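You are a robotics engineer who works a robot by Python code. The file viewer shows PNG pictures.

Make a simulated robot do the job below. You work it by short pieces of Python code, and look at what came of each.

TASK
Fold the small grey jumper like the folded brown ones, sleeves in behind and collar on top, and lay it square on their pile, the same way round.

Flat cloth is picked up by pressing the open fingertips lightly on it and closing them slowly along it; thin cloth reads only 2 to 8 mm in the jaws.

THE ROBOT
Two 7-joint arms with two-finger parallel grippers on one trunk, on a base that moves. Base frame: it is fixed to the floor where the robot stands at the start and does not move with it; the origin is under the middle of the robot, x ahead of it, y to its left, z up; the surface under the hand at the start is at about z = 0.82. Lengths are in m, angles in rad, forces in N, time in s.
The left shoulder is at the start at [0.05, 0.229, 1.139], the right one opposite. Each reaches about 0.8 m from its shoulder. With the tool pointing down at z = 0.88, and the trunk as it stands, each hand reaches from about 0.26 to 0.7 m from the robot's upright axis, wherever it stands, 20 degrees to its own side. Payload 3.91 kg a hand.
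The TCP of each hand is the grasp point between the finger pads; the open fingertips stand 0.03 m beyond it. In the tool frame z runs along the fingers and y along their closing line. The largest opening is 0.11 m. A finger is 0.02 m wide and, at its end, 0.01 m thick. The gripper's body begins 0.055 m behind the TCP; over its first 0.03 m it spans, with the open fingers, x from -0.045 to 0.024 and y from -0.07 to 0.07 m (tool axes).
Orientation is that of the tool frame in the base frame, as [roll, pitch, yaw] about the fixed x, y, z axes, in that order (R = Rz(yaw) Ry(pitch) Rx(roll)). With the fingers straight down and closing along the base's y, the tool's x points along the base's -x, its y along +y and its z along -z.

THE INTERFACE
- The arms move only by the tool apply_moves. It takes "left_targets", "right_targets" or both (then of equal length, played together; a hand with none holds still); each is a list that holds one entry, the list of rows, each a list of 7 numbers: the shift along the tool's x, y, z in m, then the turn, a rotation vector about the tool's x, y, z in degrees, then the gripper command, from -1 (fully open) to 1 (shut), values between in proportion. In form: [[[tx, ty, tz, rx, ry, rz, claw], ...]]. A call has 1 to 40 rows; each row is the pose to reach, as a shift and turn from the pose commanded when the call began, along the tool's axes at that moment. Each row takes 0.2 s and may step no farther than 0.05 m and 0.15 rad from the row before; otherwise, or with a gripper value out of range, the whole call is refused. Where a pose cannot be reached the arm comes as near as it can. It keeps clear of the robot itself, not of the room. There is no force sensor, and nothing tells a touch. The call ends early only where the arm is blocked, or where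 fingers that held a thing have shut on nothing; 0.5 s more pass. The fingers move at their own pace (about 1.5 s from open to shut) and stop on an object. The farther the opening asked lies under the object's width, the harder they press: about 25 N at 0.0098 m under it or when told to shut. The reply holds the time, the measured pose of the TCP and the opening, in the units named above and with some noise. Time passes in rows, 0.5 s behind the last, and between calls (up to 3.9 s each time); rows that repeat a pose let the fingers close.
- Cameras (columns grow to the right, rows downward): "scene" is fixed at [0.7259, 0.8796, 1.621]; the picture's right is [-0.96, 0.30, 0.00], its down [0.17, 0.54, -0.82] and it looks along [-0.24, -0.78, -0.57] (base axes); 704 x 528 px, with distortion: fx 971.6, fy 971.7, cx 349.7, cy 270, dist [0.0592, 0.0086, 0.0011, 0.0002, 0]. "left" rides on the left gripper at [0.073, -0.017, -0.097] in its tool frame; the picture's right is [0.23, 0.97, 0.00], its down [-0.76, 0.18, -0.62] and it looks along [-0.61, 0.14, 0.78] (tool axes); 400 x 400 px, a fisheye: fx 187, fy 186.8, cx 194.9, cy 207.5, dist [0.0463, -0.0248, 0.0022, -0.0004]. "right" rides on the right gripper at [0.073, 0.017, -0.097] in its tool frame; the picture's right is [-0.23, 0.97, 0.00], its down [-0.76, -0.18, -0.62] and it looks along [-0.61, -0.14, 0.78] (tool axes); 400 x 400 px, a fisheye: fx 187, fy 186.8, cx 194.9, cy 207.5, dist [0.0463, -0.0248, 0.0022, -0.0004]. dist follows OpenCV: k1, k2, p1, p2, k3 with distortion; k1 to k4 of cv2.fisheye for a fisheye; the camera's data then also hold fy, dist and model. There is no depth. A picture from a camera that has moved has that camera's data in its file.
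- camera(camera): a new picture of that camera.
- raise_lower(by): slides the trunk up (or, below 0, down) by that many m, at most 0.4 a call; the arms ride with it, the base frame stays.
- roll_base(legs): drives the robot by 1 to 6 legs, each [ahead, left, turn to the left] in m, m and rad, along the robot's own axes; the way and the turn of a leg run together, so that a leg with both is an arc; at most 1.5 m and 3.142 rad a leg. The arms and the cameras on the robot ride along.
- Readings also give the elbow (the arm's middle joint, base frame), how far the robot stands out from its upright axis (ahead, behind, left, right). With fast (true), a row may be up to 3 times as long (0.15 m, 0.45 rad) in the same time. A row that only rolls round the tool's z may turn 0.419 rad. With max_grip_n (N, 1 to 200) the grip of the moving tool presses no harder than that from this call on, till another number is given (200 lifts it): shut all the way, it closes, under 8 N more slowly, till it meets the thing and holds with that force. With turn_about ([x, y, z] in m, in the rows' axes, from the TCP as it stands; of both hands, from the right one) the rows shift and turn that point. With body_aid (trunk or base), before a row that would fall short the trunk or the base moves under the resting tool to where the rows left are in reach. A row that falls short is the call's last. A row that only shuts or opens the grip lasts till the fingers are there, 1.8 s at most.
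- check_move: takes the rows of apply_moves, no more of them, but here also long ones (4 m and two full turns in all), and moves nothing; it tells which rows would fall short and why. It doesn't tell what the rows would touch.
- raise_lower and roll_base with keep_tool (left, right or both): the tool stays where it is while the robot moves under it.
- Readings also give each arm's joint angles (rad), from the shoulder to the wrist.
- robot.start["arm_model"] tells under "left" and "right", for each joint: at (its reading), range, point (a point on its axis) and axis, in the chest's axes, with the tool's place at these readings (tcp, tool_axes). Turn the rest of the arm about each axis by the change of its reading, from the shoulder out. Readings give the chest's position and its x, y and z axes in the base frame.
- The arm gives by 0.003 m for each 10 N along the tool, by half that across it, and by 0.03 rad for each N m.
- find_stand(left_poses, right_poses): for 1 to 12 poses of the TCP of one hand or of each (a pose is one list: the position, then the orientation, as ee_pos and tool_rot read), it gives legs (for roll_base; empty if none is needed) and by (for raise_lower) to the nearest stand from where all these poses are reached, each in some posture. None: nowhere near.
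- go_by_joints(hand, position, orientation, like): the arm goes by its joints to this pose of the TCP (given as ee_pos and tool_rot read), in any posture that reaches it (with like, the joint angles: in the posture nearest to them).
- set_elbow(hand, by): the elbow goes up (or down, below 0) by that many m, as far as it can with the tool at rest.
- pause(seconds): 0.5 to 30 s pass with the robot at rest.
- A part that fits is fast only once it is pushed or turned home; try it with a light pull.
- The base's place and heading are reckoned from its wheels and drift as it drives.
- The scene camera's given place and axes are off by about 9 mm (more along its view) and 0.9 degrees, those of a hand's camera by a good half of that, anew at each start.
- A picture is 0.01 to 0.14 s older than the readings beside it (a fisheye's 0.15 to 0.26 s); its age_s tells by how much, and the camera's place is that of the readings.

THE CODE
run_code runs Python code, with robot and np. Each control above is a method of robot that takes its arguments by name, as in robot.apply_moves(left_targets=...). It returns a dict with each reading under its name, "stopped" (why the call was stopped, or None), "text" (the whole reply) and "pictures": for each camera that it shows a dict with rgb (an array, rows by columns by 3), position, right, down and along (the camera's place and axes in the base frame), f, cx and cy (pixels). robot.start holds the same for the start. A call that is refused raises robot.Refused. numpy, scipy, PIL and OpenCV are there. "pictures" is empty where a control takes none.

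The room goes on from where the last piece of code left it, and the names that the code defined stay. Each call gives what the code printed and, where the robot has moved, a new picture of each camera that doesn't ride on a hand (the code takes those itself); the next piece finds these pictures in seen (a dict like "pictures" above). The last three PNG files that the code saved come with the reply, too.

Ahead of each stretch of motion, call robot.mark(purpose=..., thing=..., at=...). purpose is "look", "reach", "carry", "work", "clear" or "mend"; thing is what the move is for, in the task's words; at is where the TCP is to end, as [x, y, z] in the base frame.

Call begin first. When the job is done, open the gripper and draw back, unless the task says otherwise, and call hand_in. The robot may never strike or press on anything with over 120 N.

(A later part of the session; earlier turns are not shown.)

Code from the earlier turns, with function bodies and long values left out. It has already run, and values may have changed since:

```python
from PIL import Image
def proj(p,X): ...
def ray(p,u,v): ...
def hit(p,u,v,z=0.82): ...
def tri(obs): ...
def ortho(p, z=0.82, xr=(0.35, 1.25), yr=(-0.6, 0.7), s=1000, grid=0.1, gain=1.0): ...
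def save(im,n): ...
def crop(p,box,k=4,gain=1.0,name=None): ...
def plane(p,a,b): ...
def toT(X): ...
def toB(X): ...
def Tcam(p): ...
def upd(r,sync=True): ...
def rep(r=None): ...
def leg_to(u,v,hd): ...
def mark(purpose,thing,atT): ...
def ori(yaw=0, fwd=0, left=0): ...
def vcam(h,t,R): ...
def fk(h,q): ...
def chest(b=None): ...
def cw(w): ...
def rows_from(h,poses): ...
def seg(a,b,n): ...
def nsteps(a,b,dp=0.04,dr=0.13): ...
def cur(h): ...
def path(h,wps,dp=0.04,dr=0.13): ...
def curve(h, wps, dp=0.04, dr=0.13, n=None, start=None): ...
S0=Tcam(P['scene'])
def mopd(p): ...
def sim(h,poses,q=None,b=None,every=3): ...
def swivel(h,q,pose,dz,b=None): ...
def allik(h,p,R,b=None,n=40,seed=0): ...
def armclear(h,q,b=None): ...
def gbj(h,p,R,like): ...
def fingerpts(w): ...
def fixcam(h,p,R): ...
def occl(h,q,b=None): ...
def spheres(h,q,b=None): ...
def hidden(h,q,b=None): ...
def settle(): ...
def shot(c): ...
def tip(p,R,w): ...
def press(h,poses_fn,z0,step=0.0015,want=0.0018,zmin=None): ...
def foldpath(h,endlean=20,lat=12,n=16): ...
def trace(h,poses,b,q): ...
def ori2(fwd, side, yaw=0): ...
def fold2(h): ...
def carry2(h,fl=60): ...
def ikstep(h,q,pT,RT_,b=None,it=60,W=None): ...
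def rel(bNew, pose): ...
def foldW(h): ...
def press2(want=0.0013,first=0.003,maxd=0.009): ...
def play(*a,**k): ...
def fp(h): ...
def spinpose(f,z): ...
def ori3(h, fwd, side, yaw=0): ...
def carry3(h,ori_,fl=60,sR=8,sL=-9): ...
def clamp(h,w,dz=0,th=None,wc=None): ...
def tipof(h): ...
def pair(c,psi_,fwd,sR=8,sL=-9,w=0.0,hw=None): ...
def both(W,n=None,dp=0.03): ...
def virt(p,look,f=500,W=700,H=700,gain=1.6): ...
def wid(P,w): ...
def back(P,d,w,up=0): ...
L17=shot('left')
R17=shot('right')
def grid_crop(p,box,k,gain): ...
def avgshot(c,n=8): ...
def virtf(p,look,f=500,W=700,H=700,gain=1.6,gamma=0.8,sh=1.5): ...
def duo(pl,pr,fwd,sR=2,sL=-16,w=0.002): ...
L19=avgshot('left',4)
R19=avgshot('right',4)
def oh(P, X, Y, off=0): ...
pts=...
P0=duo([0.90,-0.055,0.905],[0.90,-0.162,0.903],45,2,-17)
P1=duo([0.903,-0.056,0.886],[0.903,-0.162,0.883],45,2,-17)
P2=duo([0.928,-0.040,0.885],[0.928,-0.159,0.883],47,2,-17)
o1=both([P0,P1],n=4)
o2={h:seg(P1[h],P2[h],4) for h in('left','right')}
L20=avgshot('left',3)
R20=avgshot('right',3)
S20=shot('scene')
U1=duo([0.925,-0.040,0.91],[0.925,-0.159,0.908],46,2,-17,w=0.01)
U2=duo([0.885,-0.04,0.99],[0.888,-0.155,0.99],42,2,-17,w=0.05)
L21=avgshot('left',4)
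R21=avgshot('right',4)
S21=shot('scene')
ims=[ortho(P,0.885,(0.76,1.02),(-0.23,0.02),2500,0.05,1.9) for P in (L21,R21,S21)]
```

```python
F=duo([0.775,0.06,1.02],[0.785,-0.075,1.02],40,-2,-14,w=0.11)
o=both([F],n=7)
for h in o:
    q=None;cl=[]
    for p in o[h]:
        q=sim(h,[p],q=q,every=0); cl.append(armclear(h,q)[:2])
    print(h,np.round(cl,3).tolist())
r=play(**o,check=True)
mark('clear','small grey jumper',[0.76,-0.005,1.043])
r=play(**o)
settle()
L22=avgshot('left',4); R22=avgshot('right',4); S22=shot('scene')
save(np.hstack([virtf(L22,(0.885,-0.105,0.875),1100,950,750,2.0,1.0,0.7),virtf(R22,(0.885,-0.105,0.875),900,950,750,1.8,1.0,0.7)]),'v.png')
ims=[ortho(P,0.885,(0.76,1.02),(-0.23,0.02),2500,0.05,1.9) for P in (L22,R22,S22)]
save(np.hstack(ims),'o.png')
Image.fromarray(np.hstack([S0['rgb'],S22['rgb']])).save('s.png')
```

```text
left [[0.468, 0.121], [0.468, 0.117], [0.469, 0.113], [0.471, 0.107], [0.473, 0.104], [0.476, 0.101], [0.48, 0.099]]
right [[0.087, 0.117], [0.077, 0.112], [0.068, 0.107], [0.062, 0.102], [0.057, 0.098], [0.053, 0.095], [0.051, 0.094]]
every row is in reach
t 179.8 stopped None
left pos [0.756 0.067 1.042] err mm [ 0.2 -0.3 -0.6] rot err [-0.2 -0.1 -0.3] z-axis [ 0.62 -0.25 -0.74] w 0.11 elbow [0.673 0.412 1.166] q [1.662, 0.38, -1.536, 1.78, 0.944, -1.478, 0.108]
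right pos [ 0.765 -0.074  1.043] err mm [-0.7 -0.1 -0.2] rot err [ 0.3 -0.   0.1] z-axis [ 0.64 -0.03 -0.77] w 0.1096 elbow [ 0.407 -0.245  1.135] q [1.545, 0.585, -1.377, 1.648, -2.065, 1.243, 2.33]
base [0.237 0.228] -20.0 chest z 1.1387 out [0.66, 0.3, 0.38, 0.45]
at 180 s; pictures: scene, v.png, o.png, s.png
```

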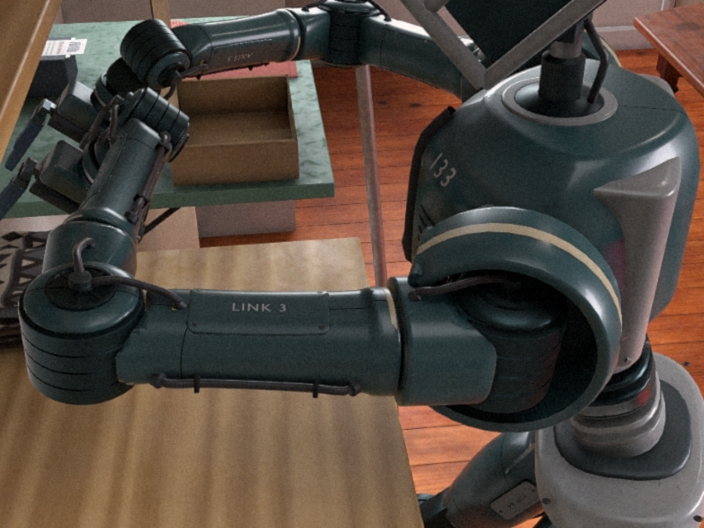

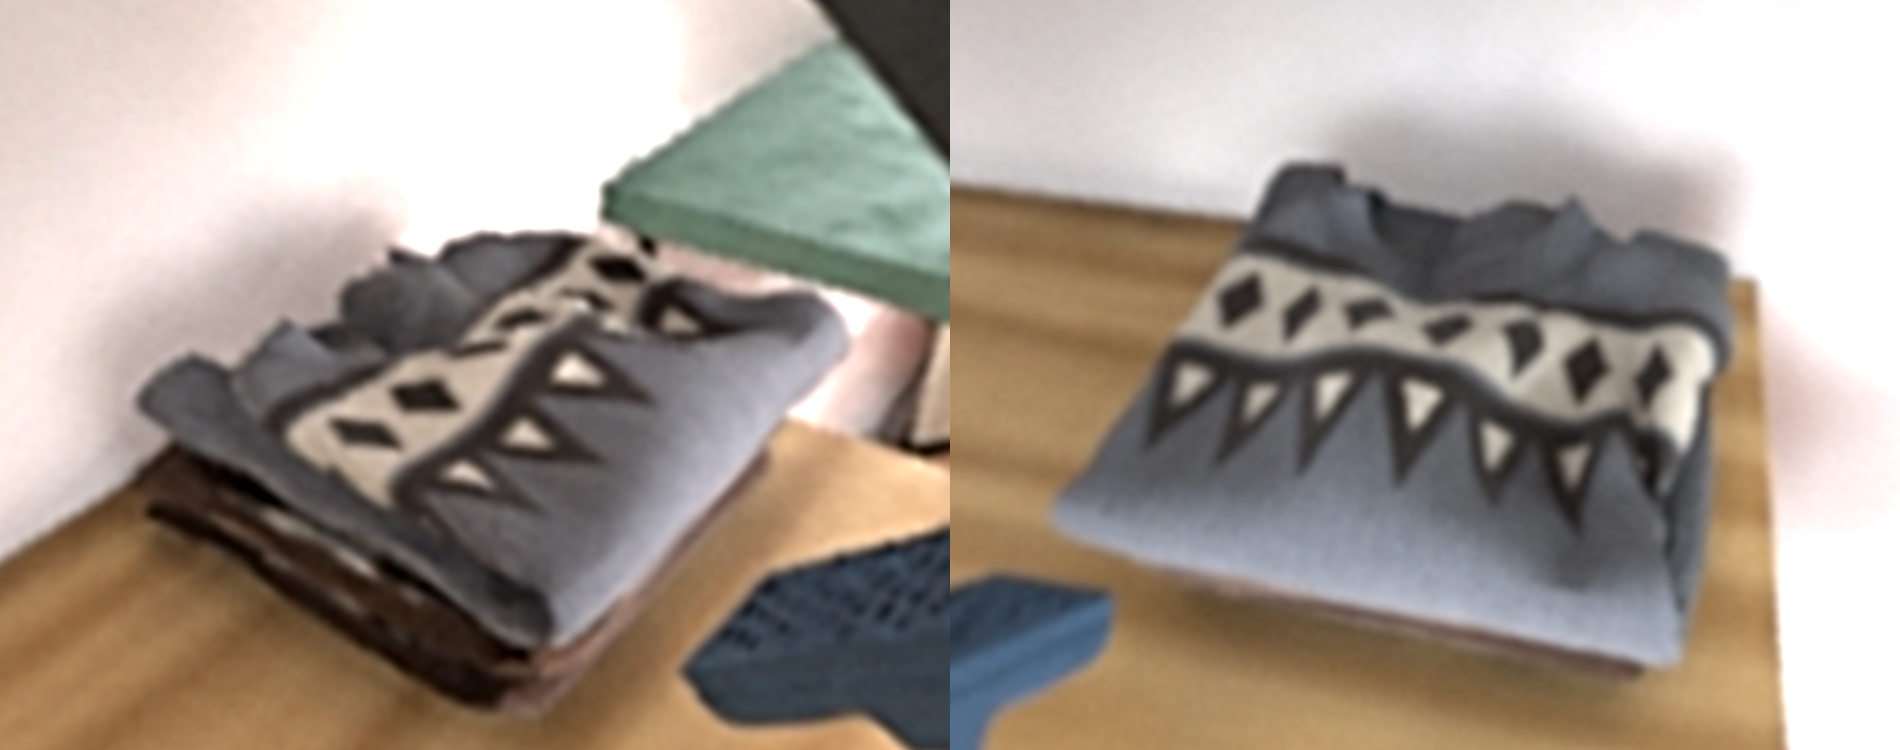

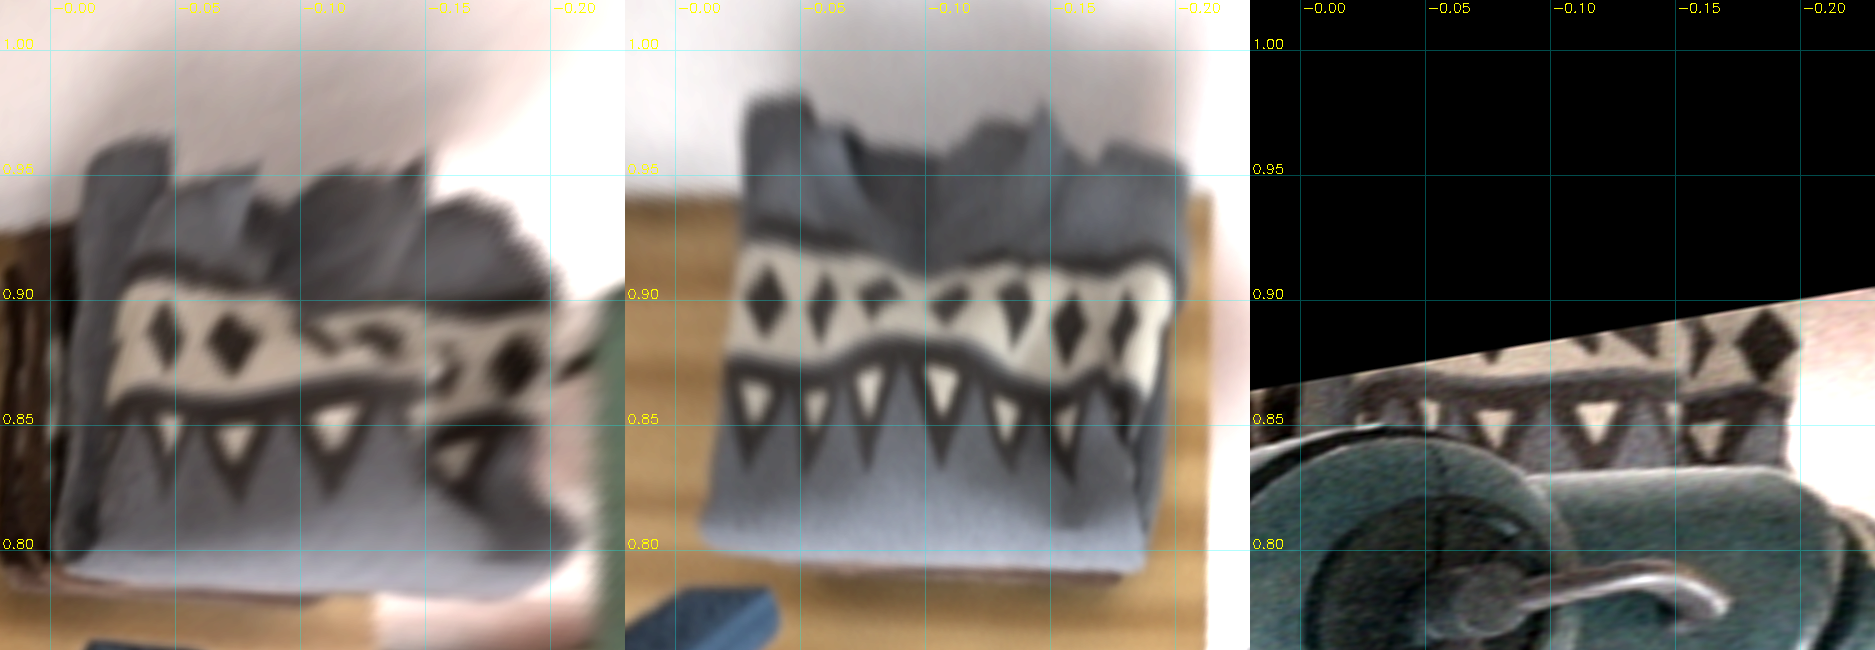

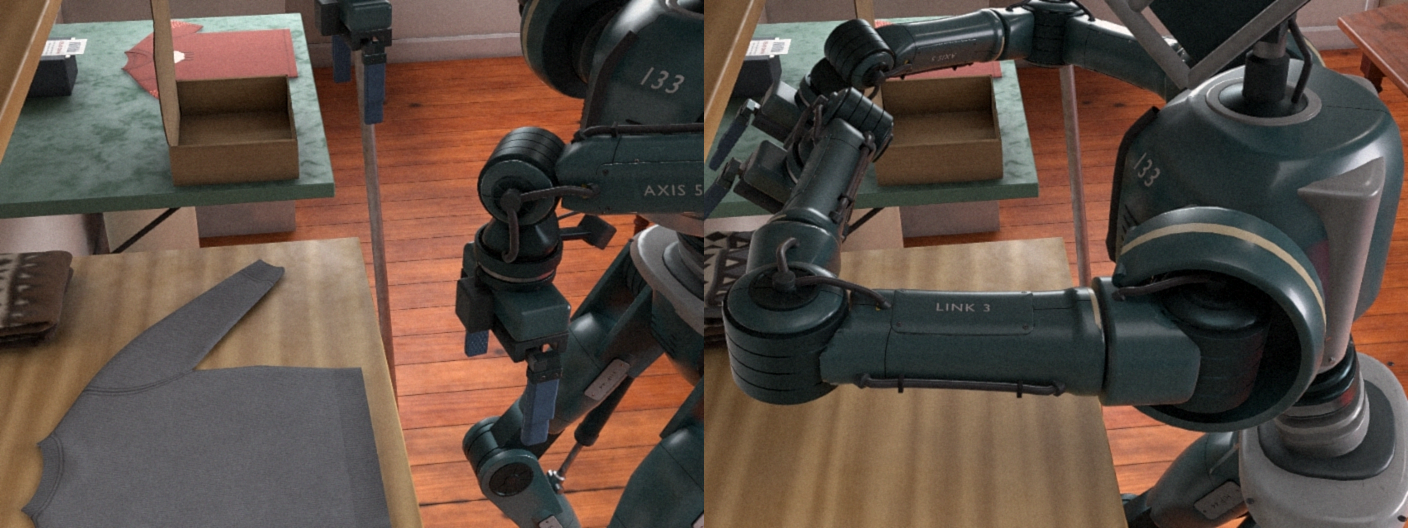

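```python
Image.fromarray(np.hstack([np.array(crop(S,(0,220,100,370),5,2.0)) for S in (S0,S21)]+[np.array(crop(S,(335,110,405,260),5,1.2)) for S in (S0,S22)])).save('s.png')
for k,l,r_ in [('T3',(335,428),(868-625,390)),('D1',(165,335),(765-625,300)),('D7',(515,362),(1125-625,325))]:
    f=lambda P,X,Y: proj(P,np.array([1.02-(Y+.5)/2500,0.02-(X+.5)/2500,0.885]))
    print(k,tri([(L22,*f(L22,*l)),(R22,*f(R22,*r_))]))
```

```text
T3 (array([ 0.837, -0.085,  0.91 ]), [np.float64(0.005378156491022651), np.float64(0.005378156491023039)])
D1 (array([ 0.885, -0.042,  0.893]), [np.float64(0.0049938928064776995), np.float64(0.004993892806477789)])
D7 (array([ 0.875, -0.178,  0.894]), [np.float64(0.005377640790619762), np.float64(0.00537764079061991)])
at 180 s; pictures: s.png
```

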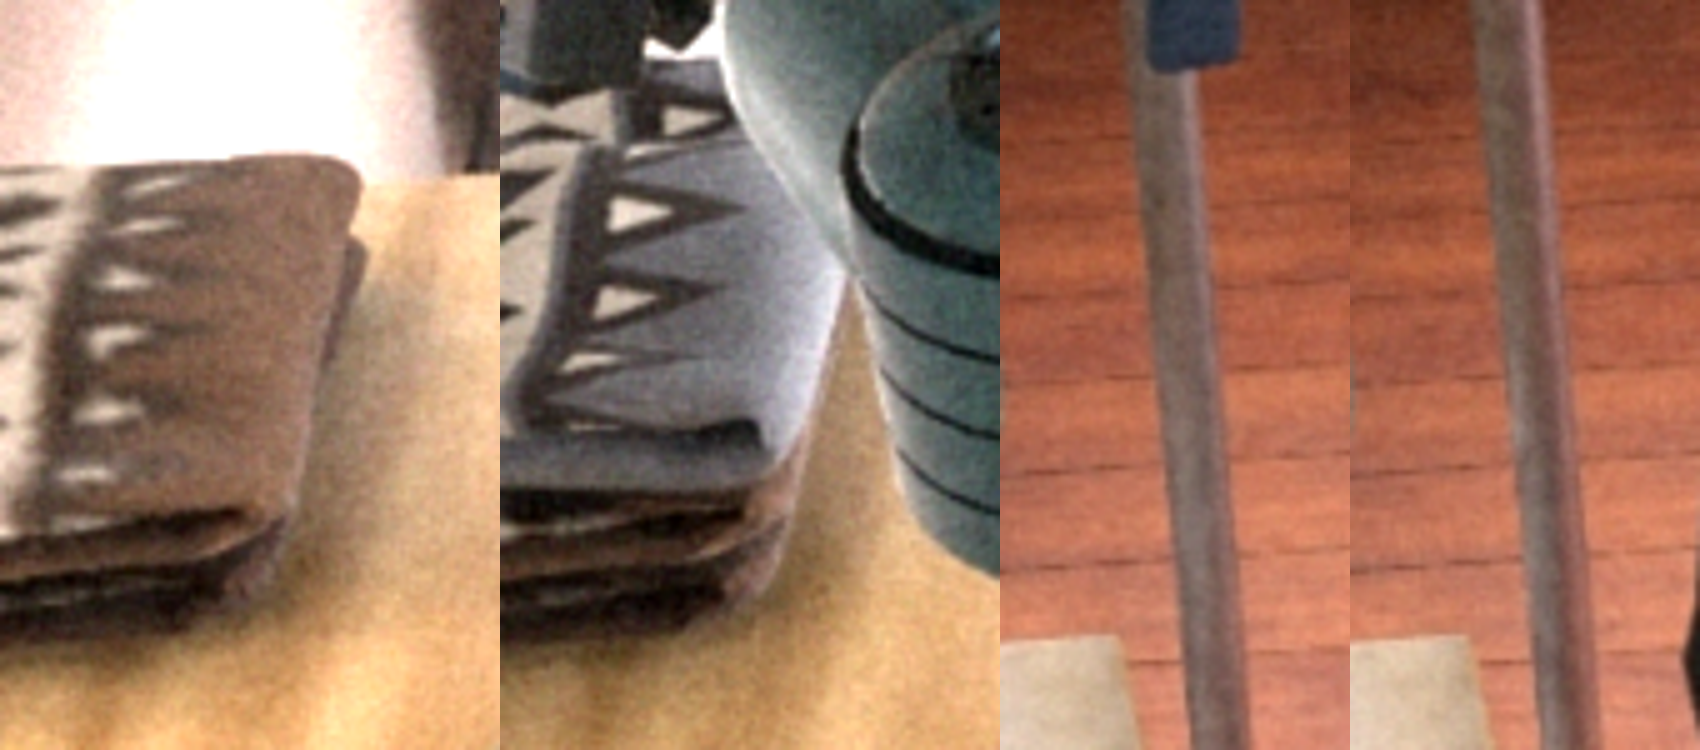

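Request:
hand_in()

```text
Handed in.
```

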